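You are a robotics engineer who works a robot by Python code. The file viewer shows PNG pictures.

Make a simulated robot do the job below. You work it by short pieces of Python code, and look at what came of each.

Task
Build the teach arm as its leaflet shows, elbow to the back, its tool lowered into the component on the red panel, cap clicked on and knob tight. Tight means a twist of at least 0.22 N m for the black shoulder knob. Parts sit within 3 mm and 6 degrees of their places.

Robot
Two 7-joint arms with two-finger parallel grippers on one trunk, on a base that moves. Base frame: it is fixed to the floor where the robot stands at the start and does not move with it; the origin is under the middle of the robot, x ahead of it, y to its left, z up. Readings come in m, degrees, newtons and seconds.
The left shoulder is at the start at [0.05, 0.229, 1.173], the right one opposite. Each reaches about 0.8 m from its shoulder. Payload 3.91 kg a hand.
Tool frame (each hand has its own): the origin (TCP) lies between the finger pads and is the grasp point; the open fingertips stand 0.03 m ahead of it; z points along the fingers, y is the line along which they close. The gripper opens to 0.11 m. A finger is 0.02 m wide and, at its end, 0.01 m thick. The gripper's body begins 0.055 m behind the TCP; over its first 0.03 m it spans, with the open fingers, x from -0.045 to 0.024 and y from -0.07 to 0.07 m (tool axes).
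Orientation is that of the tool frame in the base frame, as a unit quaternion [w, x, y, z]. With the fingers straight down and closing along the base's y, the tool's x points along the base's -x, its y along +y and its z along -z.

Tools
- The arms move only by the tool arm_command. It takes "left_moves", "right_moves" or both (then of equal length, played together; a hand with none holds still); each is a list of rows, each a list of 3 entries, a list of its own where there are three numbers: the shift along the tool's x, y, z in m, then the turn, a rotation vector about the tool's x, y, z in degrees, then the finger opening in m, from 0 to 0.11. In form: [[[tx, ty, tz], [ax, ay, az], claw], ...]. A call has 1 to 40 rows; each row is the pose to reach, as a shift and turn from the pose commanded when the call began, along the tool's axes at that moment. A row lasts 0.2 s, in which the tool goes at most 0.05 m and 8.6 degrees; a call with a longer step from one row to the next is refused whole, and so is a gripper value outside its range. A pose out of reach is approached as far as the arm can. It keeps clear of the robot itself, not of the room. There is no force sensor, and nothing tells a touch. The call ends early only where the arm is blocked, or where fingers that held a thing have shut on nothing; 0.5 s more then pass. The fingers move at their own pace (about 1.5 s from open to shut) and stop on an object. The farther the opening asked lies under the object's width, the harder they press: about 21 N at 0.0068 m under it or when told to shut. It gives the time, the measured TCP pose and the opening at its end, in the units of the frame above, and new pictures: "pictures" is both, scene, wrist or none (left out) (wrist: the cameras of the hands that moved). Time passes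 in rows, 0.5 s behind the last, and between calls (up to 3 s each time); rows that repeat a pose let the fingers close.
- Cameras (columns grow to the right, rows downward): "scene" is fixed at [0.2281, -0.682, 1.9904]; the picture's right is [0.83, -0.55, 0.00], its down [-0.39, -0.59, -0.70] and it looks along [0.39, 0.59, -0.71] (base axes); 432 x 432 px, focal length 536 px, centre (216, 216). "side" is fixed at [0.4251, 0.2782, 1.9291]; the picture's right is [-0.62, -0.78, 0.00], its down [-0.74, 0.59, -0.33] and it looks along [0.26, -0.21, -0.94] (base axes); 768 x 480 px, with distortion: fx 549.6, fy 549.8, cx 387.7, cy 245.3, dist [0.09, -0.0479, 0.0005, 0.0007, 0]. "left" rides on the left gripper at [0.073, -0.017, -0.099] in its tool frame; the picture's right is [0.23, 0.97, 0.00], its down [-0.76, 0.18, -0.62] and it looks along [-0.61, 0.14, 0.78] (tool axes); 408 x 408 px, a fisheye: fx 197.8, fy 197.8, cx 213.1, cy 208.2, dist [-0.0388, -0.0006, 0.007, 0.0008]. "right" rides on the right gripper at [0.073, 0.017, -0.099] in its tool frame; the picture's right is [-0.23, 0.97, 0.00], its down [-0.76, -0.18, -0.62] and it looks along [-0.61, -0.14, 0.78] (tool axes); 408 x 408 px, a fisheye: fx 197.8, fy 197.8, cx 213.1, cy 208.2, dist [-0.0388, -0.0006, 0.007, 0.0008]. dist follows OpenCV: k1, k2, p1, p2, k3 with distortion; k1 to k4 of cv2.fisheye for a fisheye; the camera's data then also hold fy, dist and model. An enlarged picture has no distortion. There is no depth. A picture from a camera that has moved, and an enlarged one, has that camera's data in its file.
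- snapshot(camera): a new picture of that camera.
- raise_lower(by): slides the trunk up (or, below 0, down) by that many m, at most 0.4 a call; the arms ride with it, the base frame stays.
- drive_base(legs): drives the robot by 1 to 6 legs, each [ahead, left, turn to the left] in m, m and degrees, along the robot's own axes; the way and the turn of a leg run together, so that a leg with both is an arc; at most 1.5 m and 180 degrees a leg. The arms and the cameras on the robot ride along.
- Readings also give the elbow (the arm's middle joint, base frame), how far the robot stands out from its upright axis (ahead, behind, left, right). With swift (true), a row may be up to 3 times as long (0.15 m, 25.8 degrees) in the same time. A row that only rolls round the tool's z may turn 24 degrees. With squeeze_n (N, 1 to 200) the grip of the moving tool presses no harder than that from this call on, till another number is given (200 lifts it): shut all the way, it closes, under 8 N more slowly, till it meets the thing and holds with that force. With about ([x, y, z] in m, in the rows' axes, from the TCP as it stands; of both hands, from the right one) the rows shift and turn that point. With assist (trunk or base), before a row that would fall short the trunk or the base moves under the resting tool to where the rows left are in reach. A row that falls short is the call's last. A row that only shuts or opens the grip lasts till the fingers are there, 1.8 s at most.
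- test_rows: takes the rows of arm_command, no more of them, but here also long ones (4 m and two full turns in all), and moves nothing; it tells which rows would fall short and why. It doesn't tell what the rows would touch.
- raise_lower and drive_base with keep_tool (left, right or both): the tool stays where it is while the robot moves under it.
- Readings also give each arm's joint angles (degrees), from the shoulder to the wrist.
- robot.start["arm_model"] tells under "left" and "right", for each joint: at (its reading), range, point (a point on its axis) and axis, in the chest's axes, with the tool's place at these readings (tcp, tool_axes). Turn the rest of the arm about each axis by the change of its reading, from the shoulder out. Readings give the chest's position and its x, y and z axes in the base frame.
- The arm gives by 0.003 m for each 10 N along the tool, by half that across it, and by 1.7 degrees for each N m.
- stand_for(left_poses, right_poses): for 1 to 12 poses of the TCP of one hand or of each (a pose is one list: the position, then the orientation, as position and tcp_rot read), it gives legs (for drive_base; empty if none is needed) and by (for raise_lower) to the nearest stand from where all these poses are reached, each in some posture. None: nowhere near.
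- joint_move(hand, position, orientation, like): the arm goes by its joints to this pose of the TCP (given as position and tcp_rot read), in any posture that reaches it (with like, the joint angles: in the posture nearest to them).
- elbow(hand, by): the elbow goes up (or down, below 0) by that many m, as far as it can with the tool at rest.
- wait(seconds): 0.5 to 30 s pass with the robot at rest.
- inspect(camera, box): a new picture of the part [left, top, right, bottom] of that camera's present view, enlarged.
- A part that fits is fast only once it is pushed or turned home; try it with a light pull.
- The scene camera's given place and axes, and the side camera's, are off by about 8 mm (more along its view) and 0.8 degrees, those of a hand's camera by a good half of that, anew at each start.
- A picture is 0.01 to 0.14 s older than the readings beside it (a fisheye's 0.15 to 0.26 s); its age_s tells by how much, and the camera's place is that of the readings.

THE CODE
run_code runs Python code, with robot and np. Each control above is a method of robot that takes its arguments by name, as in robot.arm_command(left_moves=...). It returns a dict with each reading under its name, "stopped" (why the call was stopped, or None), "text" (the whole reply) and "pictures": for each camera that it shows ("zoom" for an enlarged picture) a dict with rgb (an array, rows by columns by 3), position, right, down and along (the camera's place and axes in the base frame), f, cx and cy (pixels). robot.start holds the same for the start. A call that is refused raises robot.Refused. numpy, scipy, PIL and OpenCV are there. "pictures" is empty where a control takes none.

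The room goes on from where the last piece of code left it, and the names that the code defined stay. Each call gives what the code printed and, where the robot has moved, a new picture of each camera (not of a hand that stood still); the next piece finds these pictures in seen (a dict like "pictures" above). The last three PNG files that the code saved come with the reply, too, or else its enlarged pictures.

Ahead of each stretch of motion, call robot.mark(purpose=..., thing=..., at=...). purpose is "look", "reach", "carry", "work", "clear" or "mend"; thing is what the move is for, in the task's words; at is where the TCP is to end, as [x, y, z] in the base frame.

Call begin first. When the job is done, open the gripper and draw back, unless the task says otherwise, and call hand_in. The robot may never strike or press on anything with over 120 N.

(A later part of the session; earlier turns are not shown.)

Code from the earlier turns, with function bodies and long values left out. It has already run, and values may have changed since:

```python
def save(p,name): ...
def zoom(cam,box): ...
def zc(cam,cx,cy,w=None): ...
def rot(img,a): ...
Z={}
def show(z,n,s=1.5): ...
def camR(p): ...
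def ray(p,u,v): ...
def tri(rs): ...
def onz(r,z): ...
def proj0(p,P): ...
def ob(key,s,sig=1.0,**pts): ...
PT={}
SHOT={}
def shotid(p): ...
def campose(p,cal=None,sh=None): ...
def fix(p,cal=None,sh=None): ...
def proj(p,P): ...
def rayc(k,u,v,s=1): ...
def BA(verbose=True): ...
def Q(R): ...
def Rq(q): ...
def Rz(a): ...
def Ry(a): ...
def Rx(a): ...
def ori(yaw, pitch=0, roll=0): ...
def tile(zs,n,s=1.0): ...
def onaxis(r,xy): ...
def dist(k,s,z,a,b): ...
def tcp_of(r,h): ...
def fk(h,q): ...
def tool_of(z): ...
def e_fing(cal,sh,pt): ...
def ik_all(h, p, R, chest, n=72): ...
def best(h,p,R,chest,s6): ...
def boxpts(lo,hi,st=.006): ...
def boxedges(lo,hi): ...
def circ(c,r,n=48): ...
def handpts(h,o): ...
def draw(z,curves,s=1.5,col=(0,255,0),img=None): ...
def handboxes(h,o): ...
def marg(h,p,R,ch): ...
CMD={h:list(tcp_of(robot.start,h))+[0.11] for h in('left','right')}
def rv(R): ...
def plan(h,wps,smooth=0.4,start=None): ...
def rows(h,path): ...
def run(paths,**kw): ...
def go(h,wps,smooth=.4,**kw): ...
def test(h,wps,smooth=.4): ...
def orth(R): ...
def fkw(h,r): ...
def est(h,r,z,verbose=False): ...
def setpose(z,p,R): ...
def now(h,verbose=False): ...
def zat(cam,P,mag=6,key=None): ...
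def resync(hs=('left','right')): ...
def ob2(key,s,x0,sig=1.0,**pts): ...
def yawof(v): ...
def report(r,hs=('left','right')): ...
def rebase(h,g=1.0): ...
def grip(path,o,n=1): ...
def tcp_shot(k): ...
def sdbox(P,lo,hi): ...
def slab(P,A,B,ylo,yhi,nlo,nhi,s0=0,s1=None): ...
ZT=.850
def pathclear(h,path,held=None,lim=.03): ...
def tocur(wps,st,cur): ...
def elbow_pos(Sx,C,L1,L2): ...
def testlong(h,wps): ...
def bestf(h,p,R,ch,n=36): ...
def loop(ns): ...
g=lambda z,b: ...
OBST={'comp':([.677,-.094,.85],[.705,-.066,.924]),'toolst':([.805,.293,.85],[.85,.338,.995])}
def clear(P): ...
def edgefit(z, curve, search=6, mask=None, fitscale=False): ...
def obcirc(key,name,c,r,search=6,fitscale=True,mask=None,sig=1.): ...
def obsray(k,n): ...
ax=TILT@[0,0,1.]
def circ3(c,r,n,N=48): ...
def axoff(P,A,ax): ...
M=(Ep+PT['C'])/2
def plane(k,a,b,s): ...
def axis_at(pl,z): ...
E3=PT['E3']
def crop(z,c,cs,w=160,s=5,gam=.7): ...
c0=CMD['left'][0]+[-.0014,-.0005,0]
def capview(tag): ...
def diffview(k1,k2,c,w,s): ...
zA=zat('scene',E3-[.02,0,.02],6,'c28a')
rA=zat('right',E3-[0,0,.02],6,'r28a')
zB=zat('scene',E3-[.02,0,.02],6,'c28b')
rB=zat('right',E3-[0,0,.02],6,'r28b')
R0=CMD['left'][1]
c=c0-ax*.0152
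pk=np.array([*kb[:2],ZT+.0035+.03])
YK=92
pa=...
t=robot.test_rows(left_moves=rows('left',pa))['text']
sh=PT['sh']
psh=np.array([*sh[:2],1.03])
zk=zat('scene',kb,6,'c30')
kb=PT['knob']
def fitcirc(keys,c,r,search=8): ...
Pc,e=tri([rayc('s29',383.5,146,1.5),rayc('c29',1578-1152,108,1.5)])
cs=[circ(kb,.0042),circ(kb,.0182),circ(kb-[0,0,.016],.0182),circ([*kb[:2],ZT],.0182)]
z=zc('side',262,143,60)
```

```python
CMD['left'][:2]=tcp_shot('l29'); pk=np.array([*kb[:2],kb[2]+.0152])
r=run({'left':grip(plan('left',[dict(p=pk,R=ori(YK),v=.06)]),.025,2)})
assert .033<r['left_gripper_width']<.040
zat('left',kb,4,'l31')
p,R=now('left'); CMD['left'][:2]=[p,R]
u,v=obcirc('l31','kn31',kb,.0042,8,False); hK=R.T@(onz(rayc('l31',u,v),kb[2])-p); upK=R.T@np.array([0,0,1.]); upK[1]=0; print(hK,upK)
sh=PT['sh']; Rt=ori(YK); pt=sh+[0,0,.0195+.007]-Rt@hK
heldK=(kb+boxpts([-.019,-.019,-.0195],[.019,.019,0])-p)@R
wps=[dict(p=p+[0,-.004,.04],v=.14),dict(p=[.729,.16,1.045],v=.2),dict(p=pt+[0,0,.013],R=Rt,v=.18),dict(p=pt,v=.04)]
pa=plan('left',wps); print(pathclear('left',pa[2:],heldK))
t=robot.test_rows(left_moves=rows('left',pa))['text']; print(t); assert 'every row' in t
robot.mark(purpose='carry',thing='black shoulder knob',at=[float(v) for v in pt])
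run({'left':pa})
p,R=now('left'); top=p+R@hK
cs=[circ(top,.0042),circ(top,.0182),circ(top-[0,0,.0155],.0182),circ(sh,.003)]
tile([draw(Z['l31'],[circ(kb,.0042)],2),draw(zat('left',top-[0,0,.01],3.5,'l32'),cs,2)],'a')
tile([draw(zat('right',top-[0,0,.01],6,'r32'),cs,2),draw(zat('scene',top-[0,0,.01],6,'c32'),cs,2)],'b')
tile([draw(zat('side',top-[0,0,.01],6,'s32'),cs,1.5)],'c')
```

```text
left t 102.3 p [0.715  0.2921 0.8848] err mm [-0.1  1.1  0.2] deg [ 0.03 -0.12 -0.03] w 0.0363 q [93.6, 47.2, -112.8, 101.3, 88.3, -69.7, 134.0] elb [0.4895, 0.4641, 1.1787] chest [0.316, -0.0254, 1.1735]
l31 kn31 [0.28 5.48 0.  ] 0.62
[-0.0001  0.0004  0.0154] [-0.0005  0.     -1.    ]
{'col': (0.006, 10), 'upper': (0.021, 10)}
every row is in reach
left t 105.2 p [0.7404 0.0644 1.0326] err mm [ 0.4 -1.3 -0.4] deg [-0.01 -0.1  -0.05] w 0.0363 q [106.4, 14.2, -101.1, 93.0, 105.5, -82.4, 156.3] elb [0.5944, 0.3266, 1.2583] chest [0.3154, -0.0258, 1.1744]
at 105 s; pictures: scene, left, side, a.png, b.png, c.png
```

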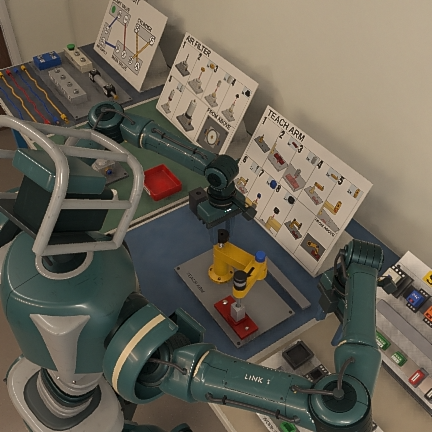

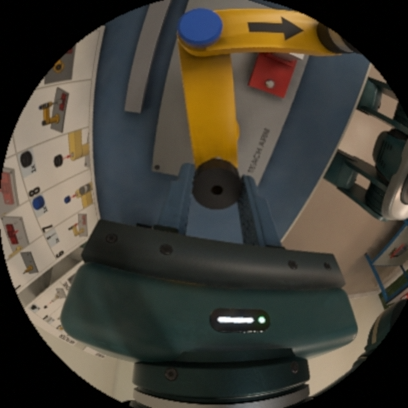

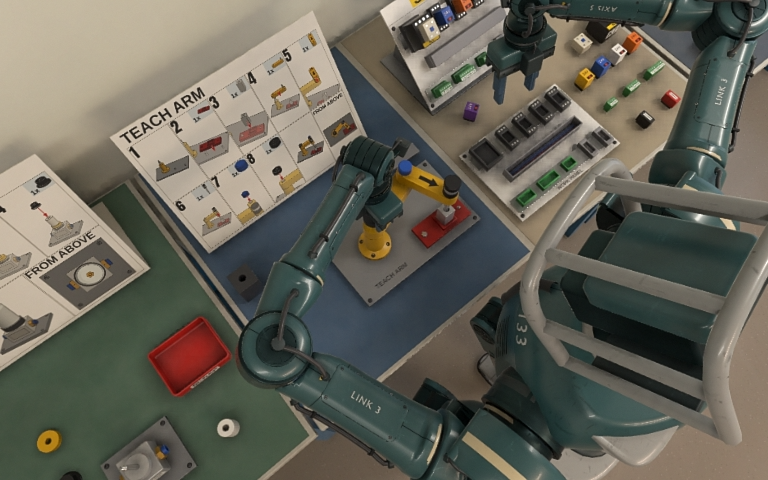

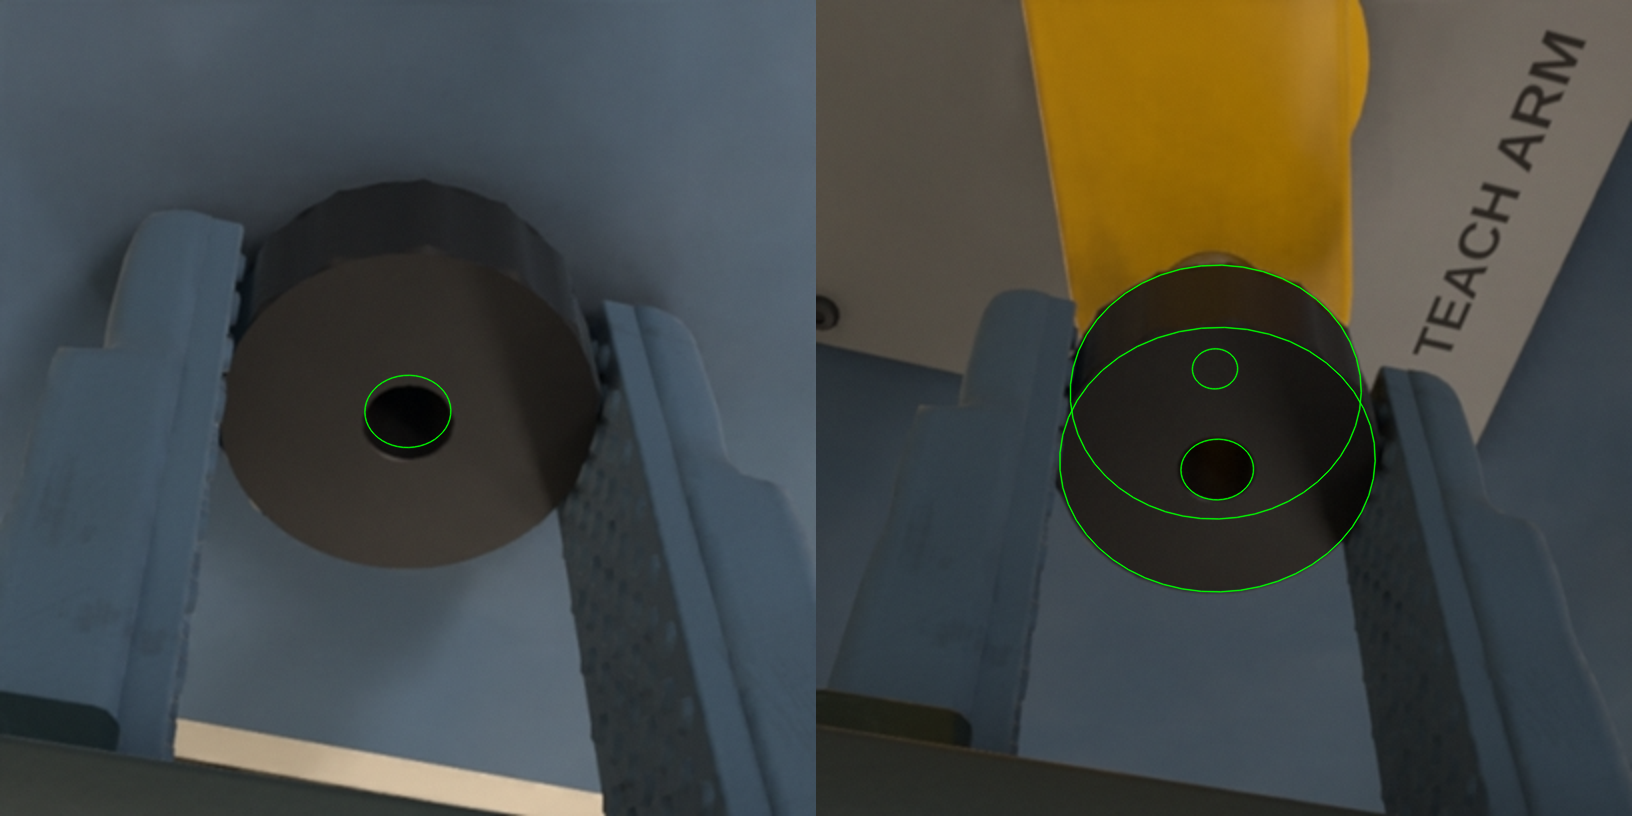

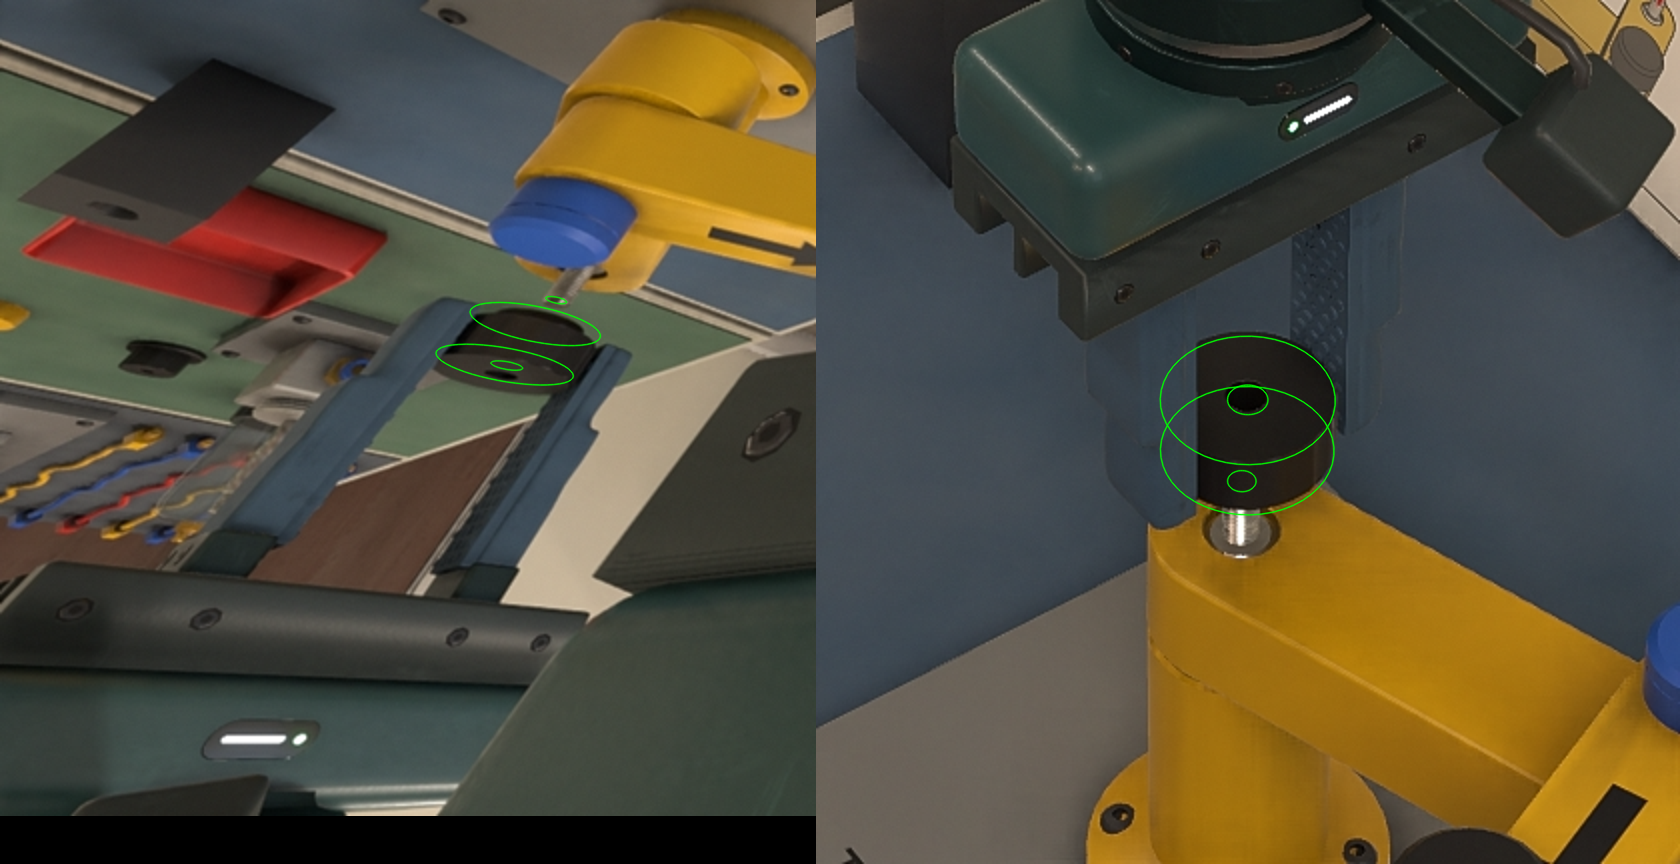

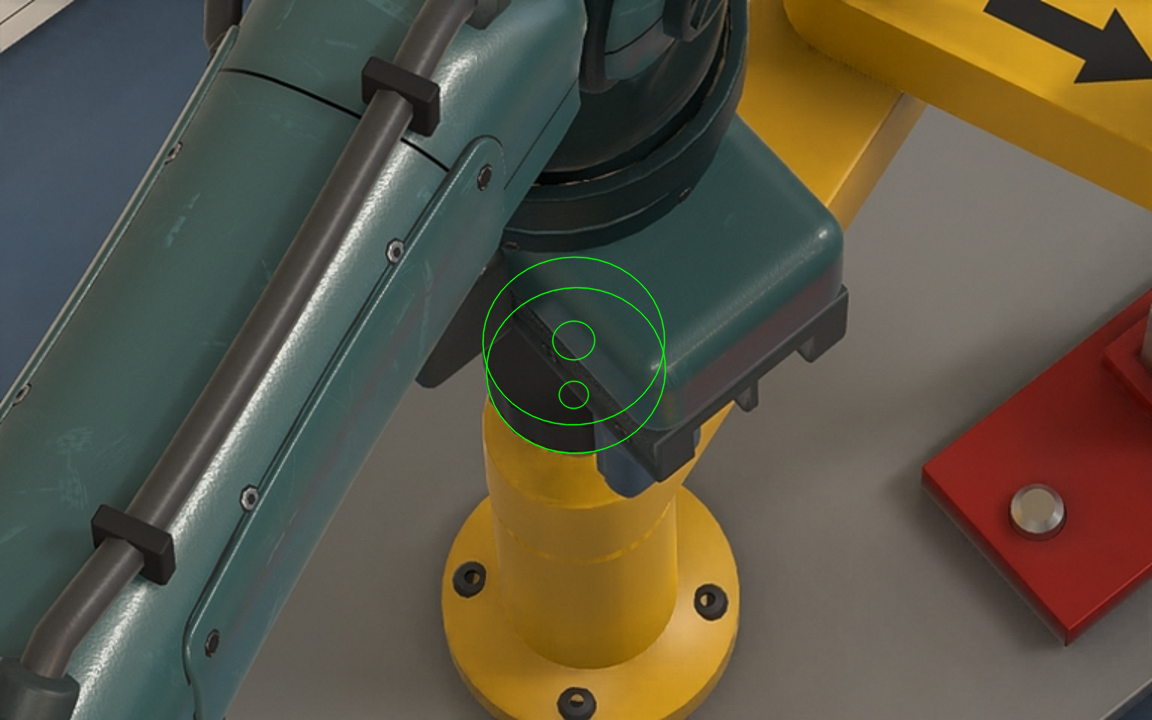

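```python
u,v=obcirc('c32','k32',top,.0042,5,False)
ob('r32',2,k32=(502,375.5),sh=(556,301.5),scBL=(452.5,16.5)); ob2('l32',2,816,k32=(1217.5,469.5))
zl=zat('left',PT['pinL'],5,'l32b'); zl2=zat('left',PT['scBL'],6,'l32c')
for ks in(['c32','r32'],['c32','l32'],['r32','l32'],['c32','r32','l32']):
    Pk,e=tri([obsray(k,'k32') for k in ks]); print(ks,(Pk-sh)*1e3,e)
cs=[circ(Pk,.0042),circ(Pk,.0182),circ(Pk-[0,0,.0155],.0182),circ(sh,.003),circ(sh-[0,0,.015],.00815),circ(PT['pinL'],.004),circ(PT['scBL'],.004)]
tile([crop(Z['r32'],Pk-[0,0,.015],cs,100,6,.6),crop(Z['r32'],Pk-[0,0,.015],[],100,6,.6),crop(Z['c32'],Pk-[0,0,.02],cs,120,5,.6)],'a')
tile([crop(Z['l32'],Pk-[0,0,.015],cs,200,3,.6),crop(zl,PT['pinL'],cs,100,6,.6),crop(zl2,PT['scBL'],cs,100,6,.6)],'b')
```

```text
c32 k32 [-0.66 -1.89  0.  ] 0.25
['c32', 'r32'] [-0.3346 -2.2439 29.3818] [0.0006, 0.0006]
['c32', 'l32'] [ 0.4267 -1.2357 26.7058] [0.0004, 0.0004]
['r32', 'l32'] [ 0.9734 -4.1903 30.4292] [0.0003, 0.0003]
['c32', 'r32', 'l32'] [ 0.1404 -2.6137 29.1794] [0.0009, 0.0007, 0.001]
at 105 s; pictures: a.png, b.png
```

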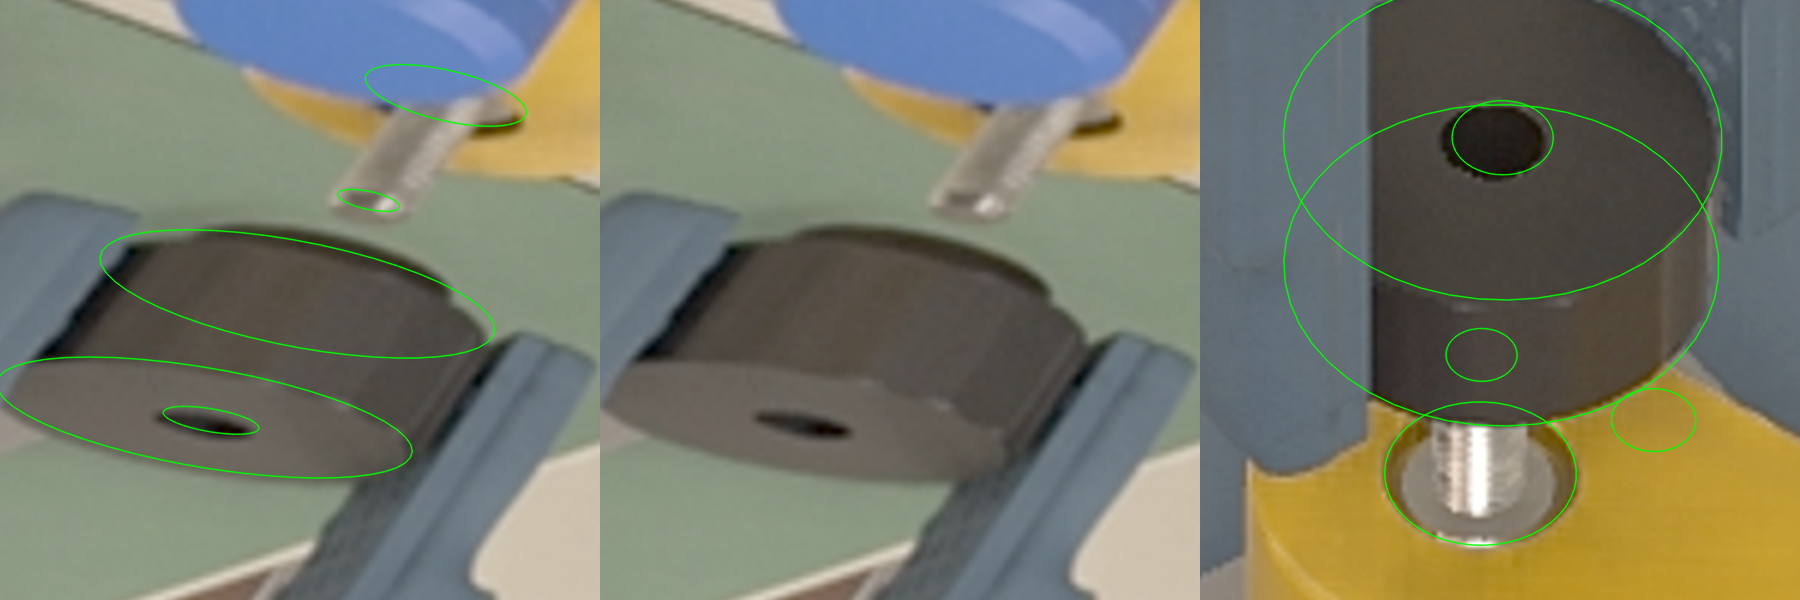

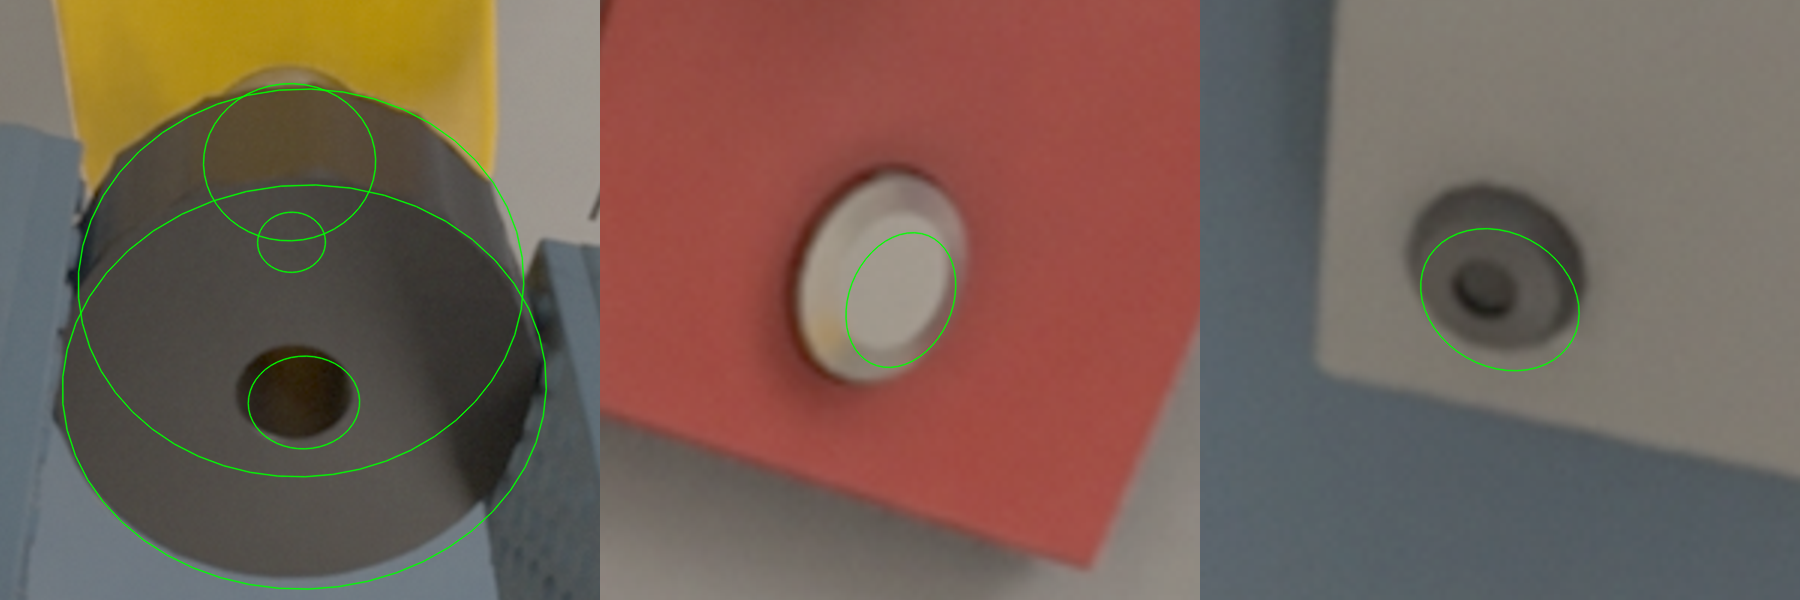

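```python
for k,n,dd in[('l32b','pinL',(-2/6,-17/6)),('l32c','scBL',(-8/6,-25/6)),('r32','sh',(0,4/6))]:
    ob(k,1,**{n:tuple(proj(Z[k],PT[n])[0]+dd)})
ob('r32',1,k32=tuple(proj(Z['r32'],Pk)[0]+[-7/6,5/6]))
ps=BA(); sh=PT['sh']; Pk=PT['k32']; print((Pk-sh)*1e3,SHOT[shotid(Z['l32'])]*1e3,SHOT[shotid(Z['r32'])]*1e3)
p,R=tcp_shot('l32'); print(p,R.T@(Pk-p))
cs=[circ(Pk,.0042),circ(Pk,.0182),circ(Pk-[0,0,.0155],.0182),circ(sh,.003),circ(sh-[0,0,.015],.00815)]
tile([crop(Z['r32'],Pk-[0,0,.015],cs,100,6,.6),crop(Z['l32'],Pk-[0,0,.015],cs,200,3,.6),crop(Z['s32'],Pk-[0,0,.02],cs,200,3,.6)],'a')
```

```text
cost 112.9999741091413 865 outl [('c_kc', 'cap', array([-0.7,  2.2])), ('r1c', 'ep', array([2.3, 2. ]))]
scene [ 2.7 -2.5 -8.9] [ 0.13 -0.05  0.06] +- [1.5 1.8 1.1] [0.07 0.06 0.05]
side [ 0.6  2.3 -5.8] [ 0.04 -0.18  0.08] +- [1.9 1.4 0.8] [0.07 0.09 0.04]
left [-2.5 -0.2 -8. ] [-0.33 -0.1  -0.02] +- [0.3 0.3 0.4] [0.08 0.06 0.06]
right [ 4.6 -2.9  1.3] [-0.24  0.31 -0.14] +- [0.2 0.3 0.3] [0.07 0.05 0.05]
[ 0.1634 -1.736  28.3839] [-0.2998  0.4387  0.2218  0.714   0.2977  0.1679] [ 0.0428 -0.0699 -0.2205 -0.6074 -0.2875 -0.1071]
[0.7401 0.0649 1.0329] [0.0009 0.0002 0.0136]
at 105 s; pictures: a.png
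```

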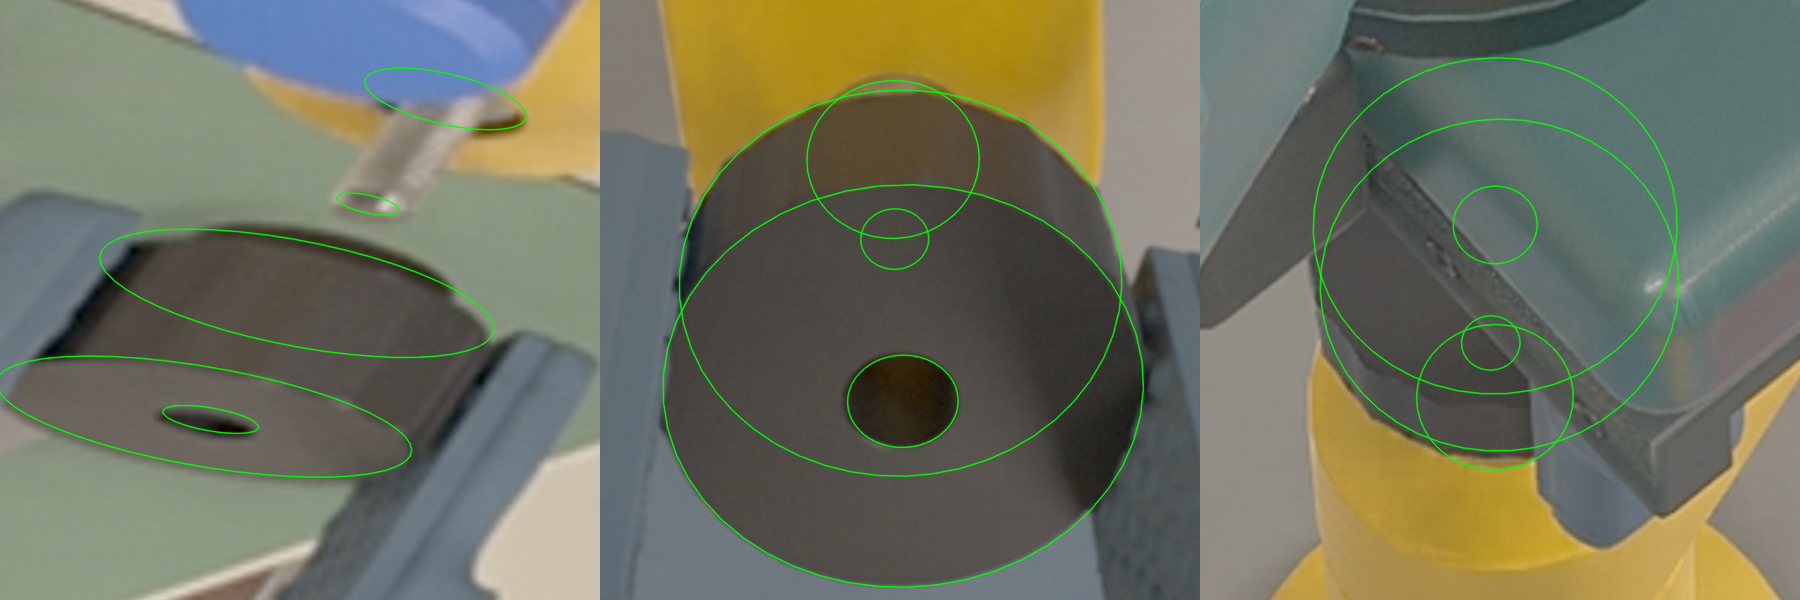

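```python
hK=np.array([.0006,.0002,.0138])
k0=CMD['left'][0]+[-.0001,.0014,0]
go('left',[dict(p=k0-[0,0,.004],t=.3),dict(p=k0-[0,0,.0135],v=.014)])
def knobview(tag):
    p,R=now('left'); P=p+R@hK; print('knob-sh',(P-sh)*1e3,'yaw',yawof(-R[:,0]))
    cs=[circ(P,.0042),circ(P,.0182)]
    zs=[zat('left',P-[0,0,.01],3.5,'l'+tag),zat('right',sh,6,'r'+tag),zat('scene',sh,6,'c'+tag)]
    tile([crop(zs[0],P-[0,0,.01],cs,200,3,.6),crop(zs[1],sh,[circ(sh,.003)],100,6,.6),crop(zs[2],sh,cs,150,4,.6)],'a')
knobview('33')
```

```text
left t 106.7 p [0.7394 0.0671 1.0192] err mm [-0.5  0.1 -0.3] deg [ 0.05 -0.05 -0.02] w 0.0363 q [105.1, 14.4, -101.9, 93.5, 104.2, -81.3, 156.6] elb [0.5937, 0.329, 1.2497] chest [0.3154, -0.0257, 1.1744]
knob-sh [-0.5071  0.8457 14.4614] yaw 91.98327661064857
at 107 s; pictures: scene, left, side, a.png
```

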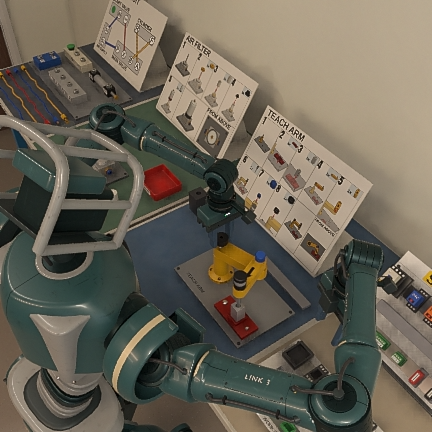

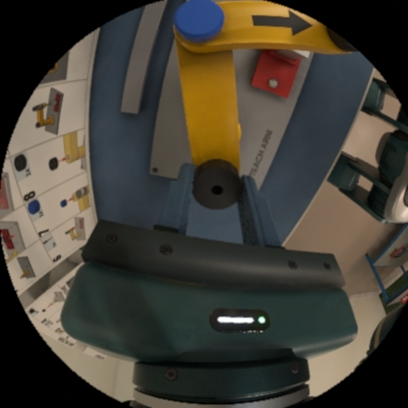

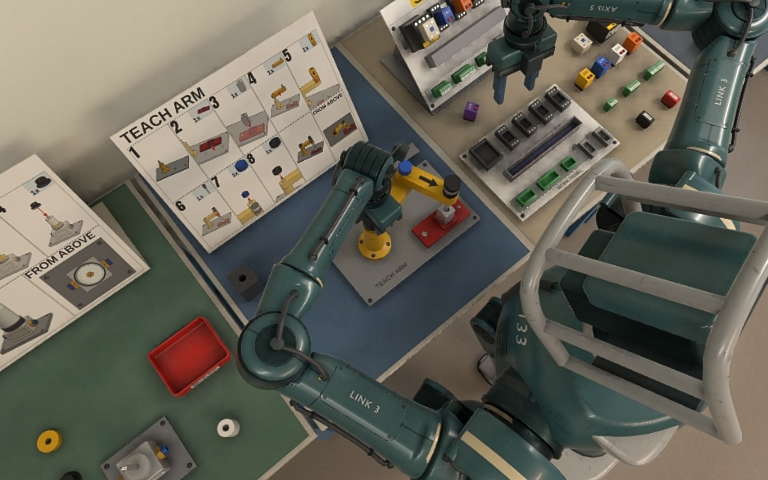

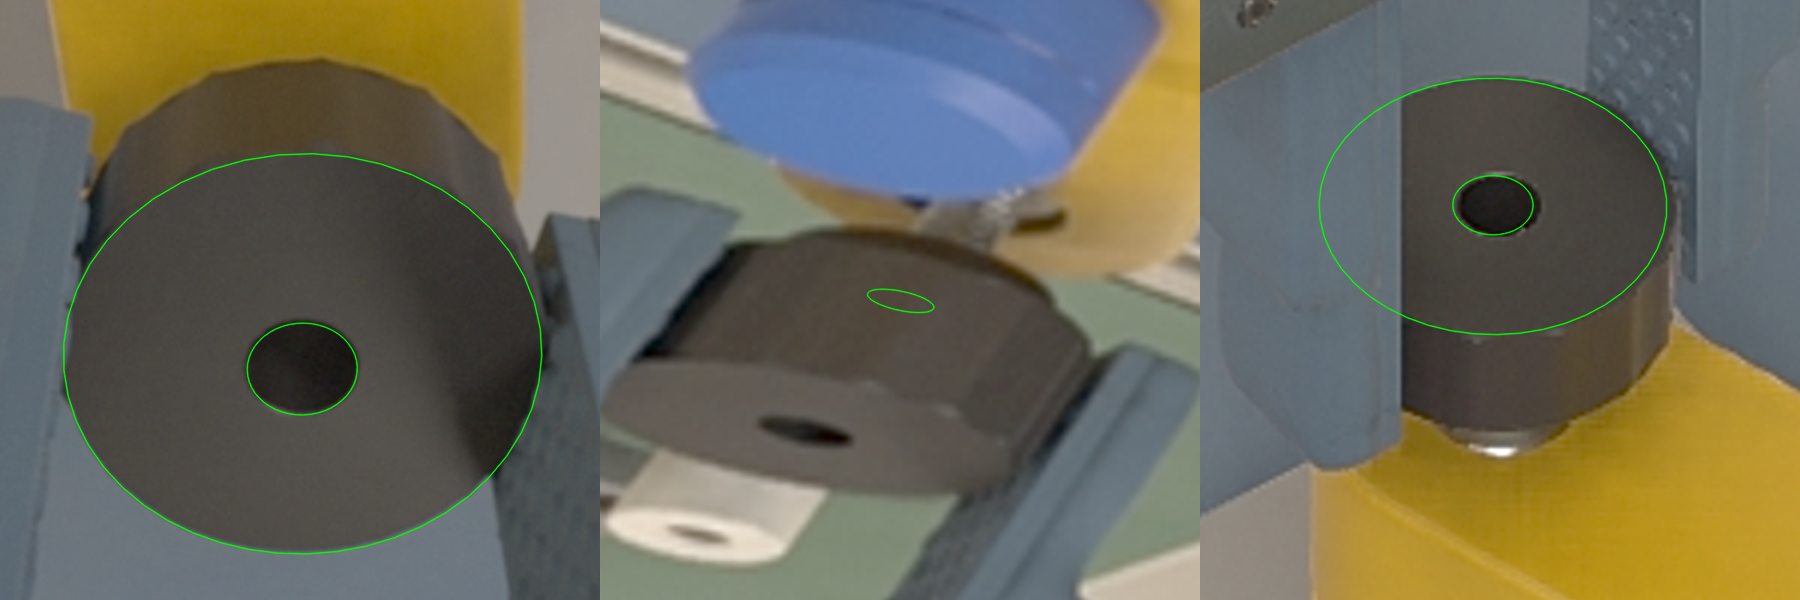

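```python
go('left',[dict(p=k0-[0,0,.022],v=.014)])
knobview('34')
```

```text
left t 108.1 p [0.7391 0.0667 1.014 ] err mm [-0.9 -0.4  3. ] deg [-0.02 -0.07 -0.08] w 0.0363 q [104.5, 14.4, -102.1, 93.6, 103.7, -80.9, 156.6] elb [0.5962, 0.3266, 1.2467] chest [0.3146, -0.0258, 1.1744]
knob-sh [-0.847   0.3741  9.324 ] yaw 91.91766451461639
at 108 s; pictures: scene, left, side, a.png
```

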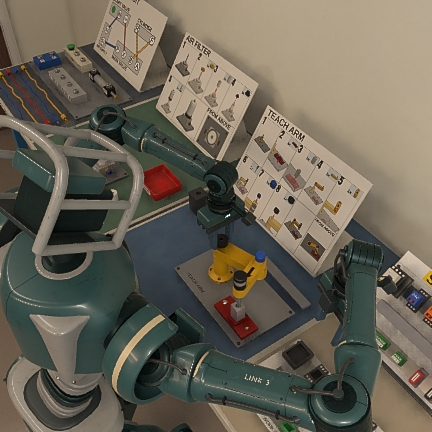

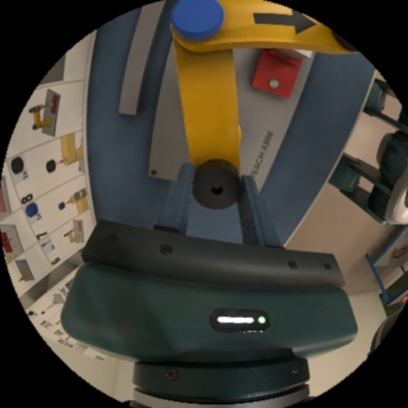

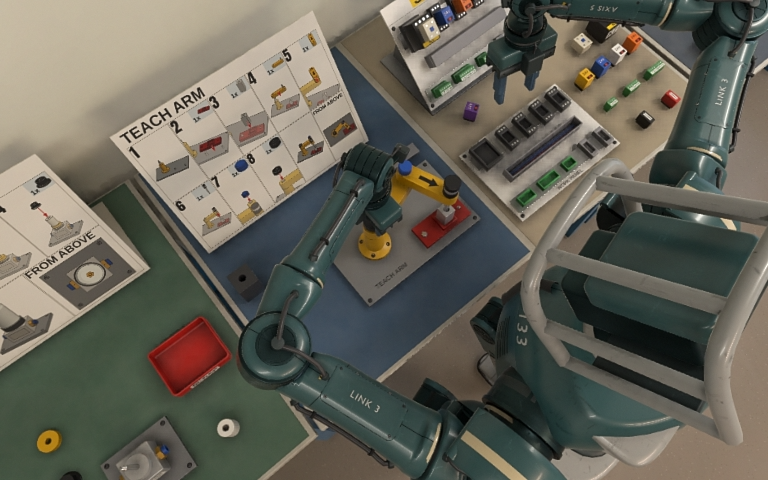

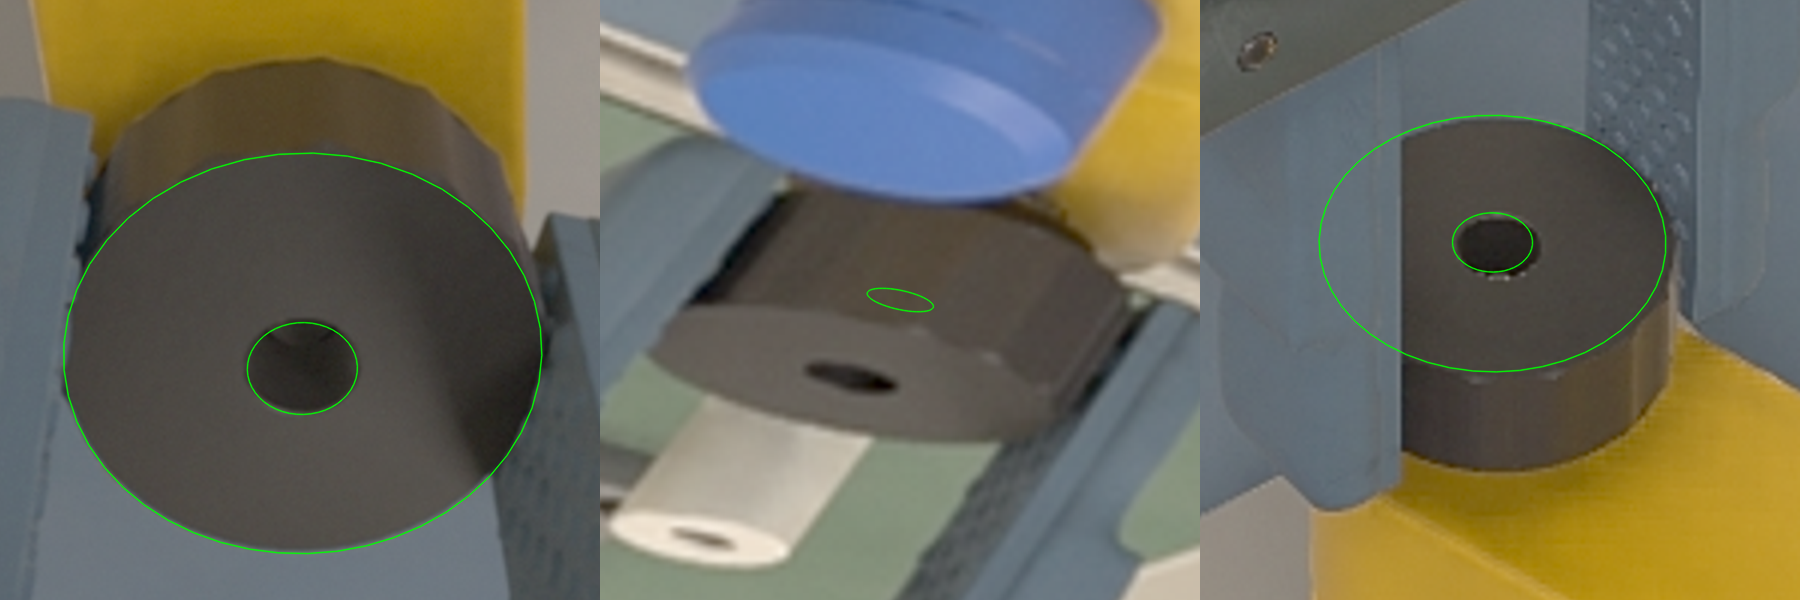

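```python
def turnpath(h,ang,dz=0,step=18,o=None,off=None,start=None):
    p0,R0,o0=start or CMD[h]; off=np.array([.0004,.0001,0]) if off is None else off; cen=p0+R0@off
    n=max(1,int(np.ceil(abs(ang)/step))); w=np.ones(n) if n<4 else np.r_[.5,np.ones(n-1),.5]; s=np.cumsum(w)/w.sum()
    return [(cen-Rz(ang*f)@R0@off+[0,0,dz*f],Rz(ang*f)@R0,o0 if o is None else o) for f in s]
robot.mark(purpose='work',thing='black shoulder knob',at=[float(sh[0]),float(sh[1]),1.0095])
run({'left':turnpath('left',-180,0)})
knobview('35')
```

```text
left t 110.8 p [0.7392 0.0653 1.0132] err mm [-0.5 -1.   2.2] deg [-0.09 -0.04  0.21] w 0.0363 q [96.9, 15.2, -92.8, 93.5, 96.6, -88.4, -21.7] elb [0.5982, 0.3329, 1.214] chest [0.3155, -0.0243, 1.173]
knob-sh [-0.3146  0.1611  8.4683] yaw -87.7927587537941
at 111 s; pictures: scene, left, side, a.png
```

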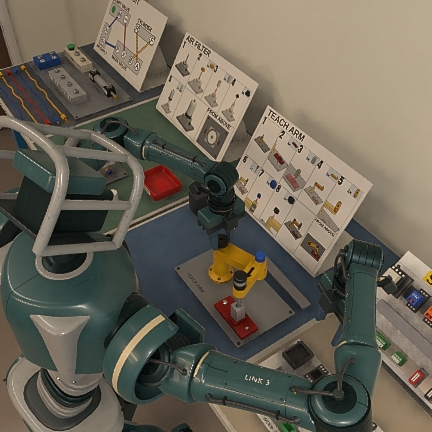

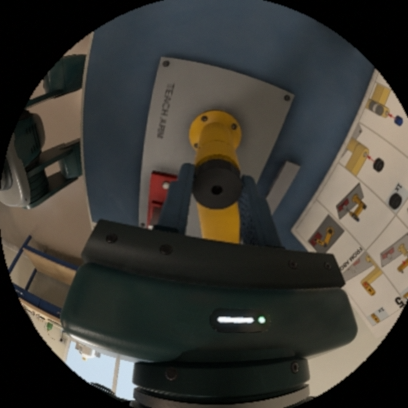

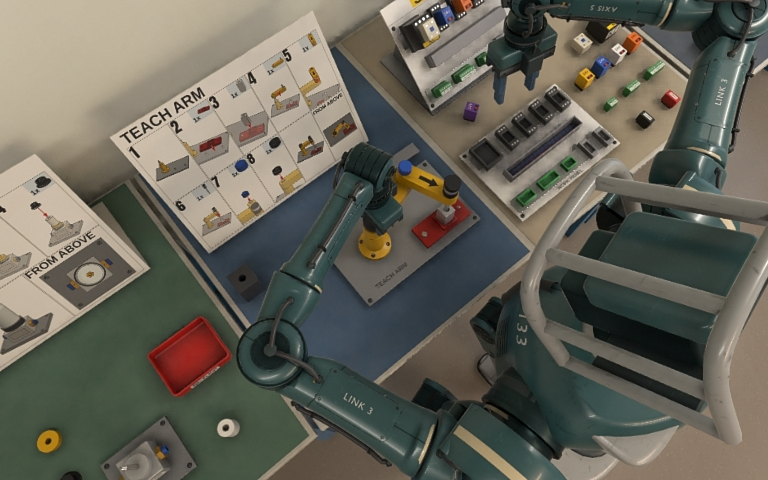

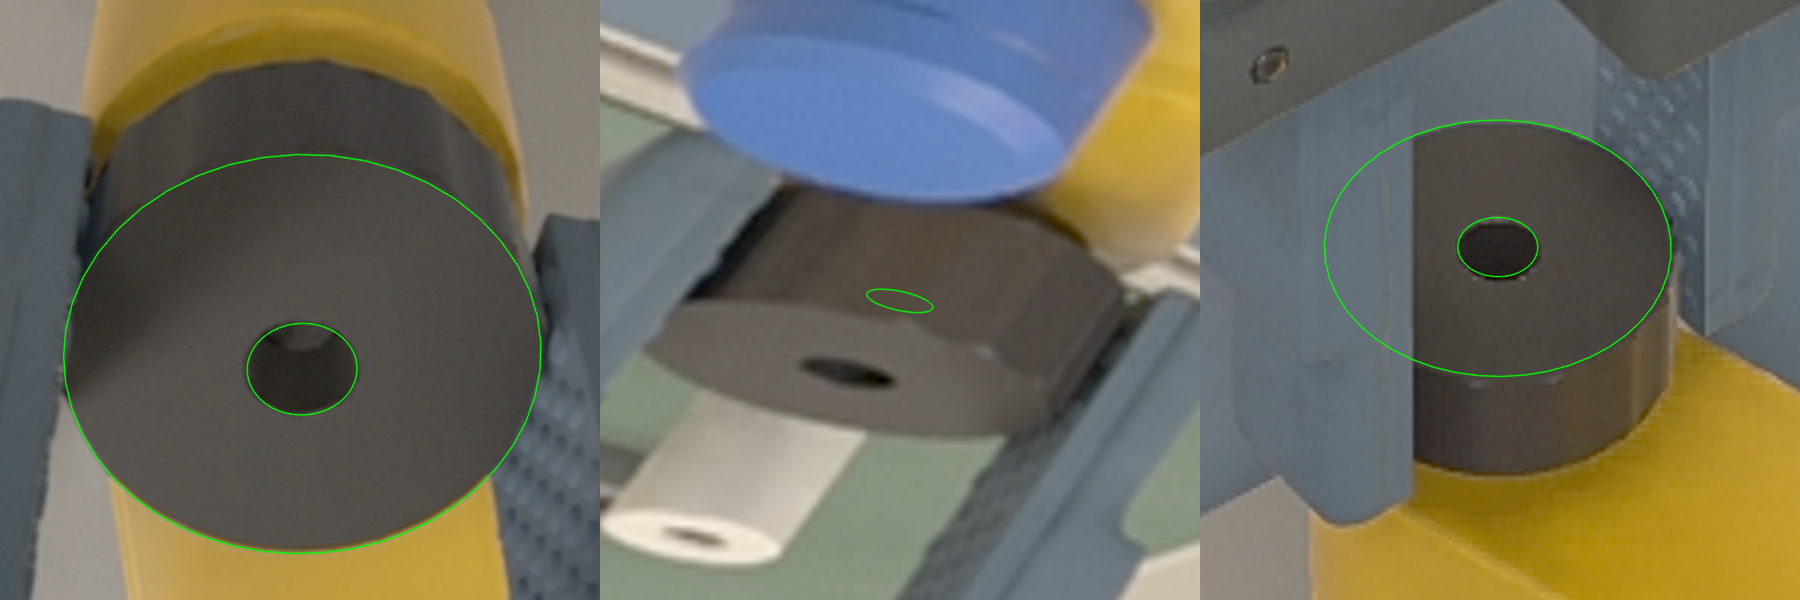

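```python
def knobz(key,z0=.007):
    c=sh+[0,0,z0]
    for srch in(7,3):
        s_,e=edgefit(Z[key],circ(c,.0042,73),srch,None,False); c=onaxis(rayc(key,*(proj(Z[key],c)[0]+s_[:2])),sh); c[:2]=sh[:2]
    return round((c[2]-sh[2])*1e3,2),round(e,2)
print([knobz(k,z) for k,z in[('c33',.0145),('c34',.009),('c35',.008)]])
run({'left':turnpath('left',-142,-.0002)})
knobview('36'); print(knobz('c36'))
tile([zat('scene',M+[0,0.03,.0],5,'c36b'),zat('right',E3,5)],'b',2)
```

```text
[(np.float64(14.85), 0.25), (np.float64(8.41), 0.26), (np.float64(7.79), 0.13)]
left t 113.0 p [0.739  0.0667 1.0139] err mm [-0.7 -0.4  3.1] deg [0.07 0.06 0.05] w 0.0363 q [94.3, 15.3, -89.9, 93.4, 94.2, -91.1, -163.7] elb [0.6025, 0.3331, 1.1953] chest [0.315, -0.0239, 1.1735]
knob-sh [-0.5238  0.3866  9.17  ] yaw 130.05018310368013
(np.float64(9.43), 0.56)
at 113 s; pictures: scene, left, side, a.png, b.png
```

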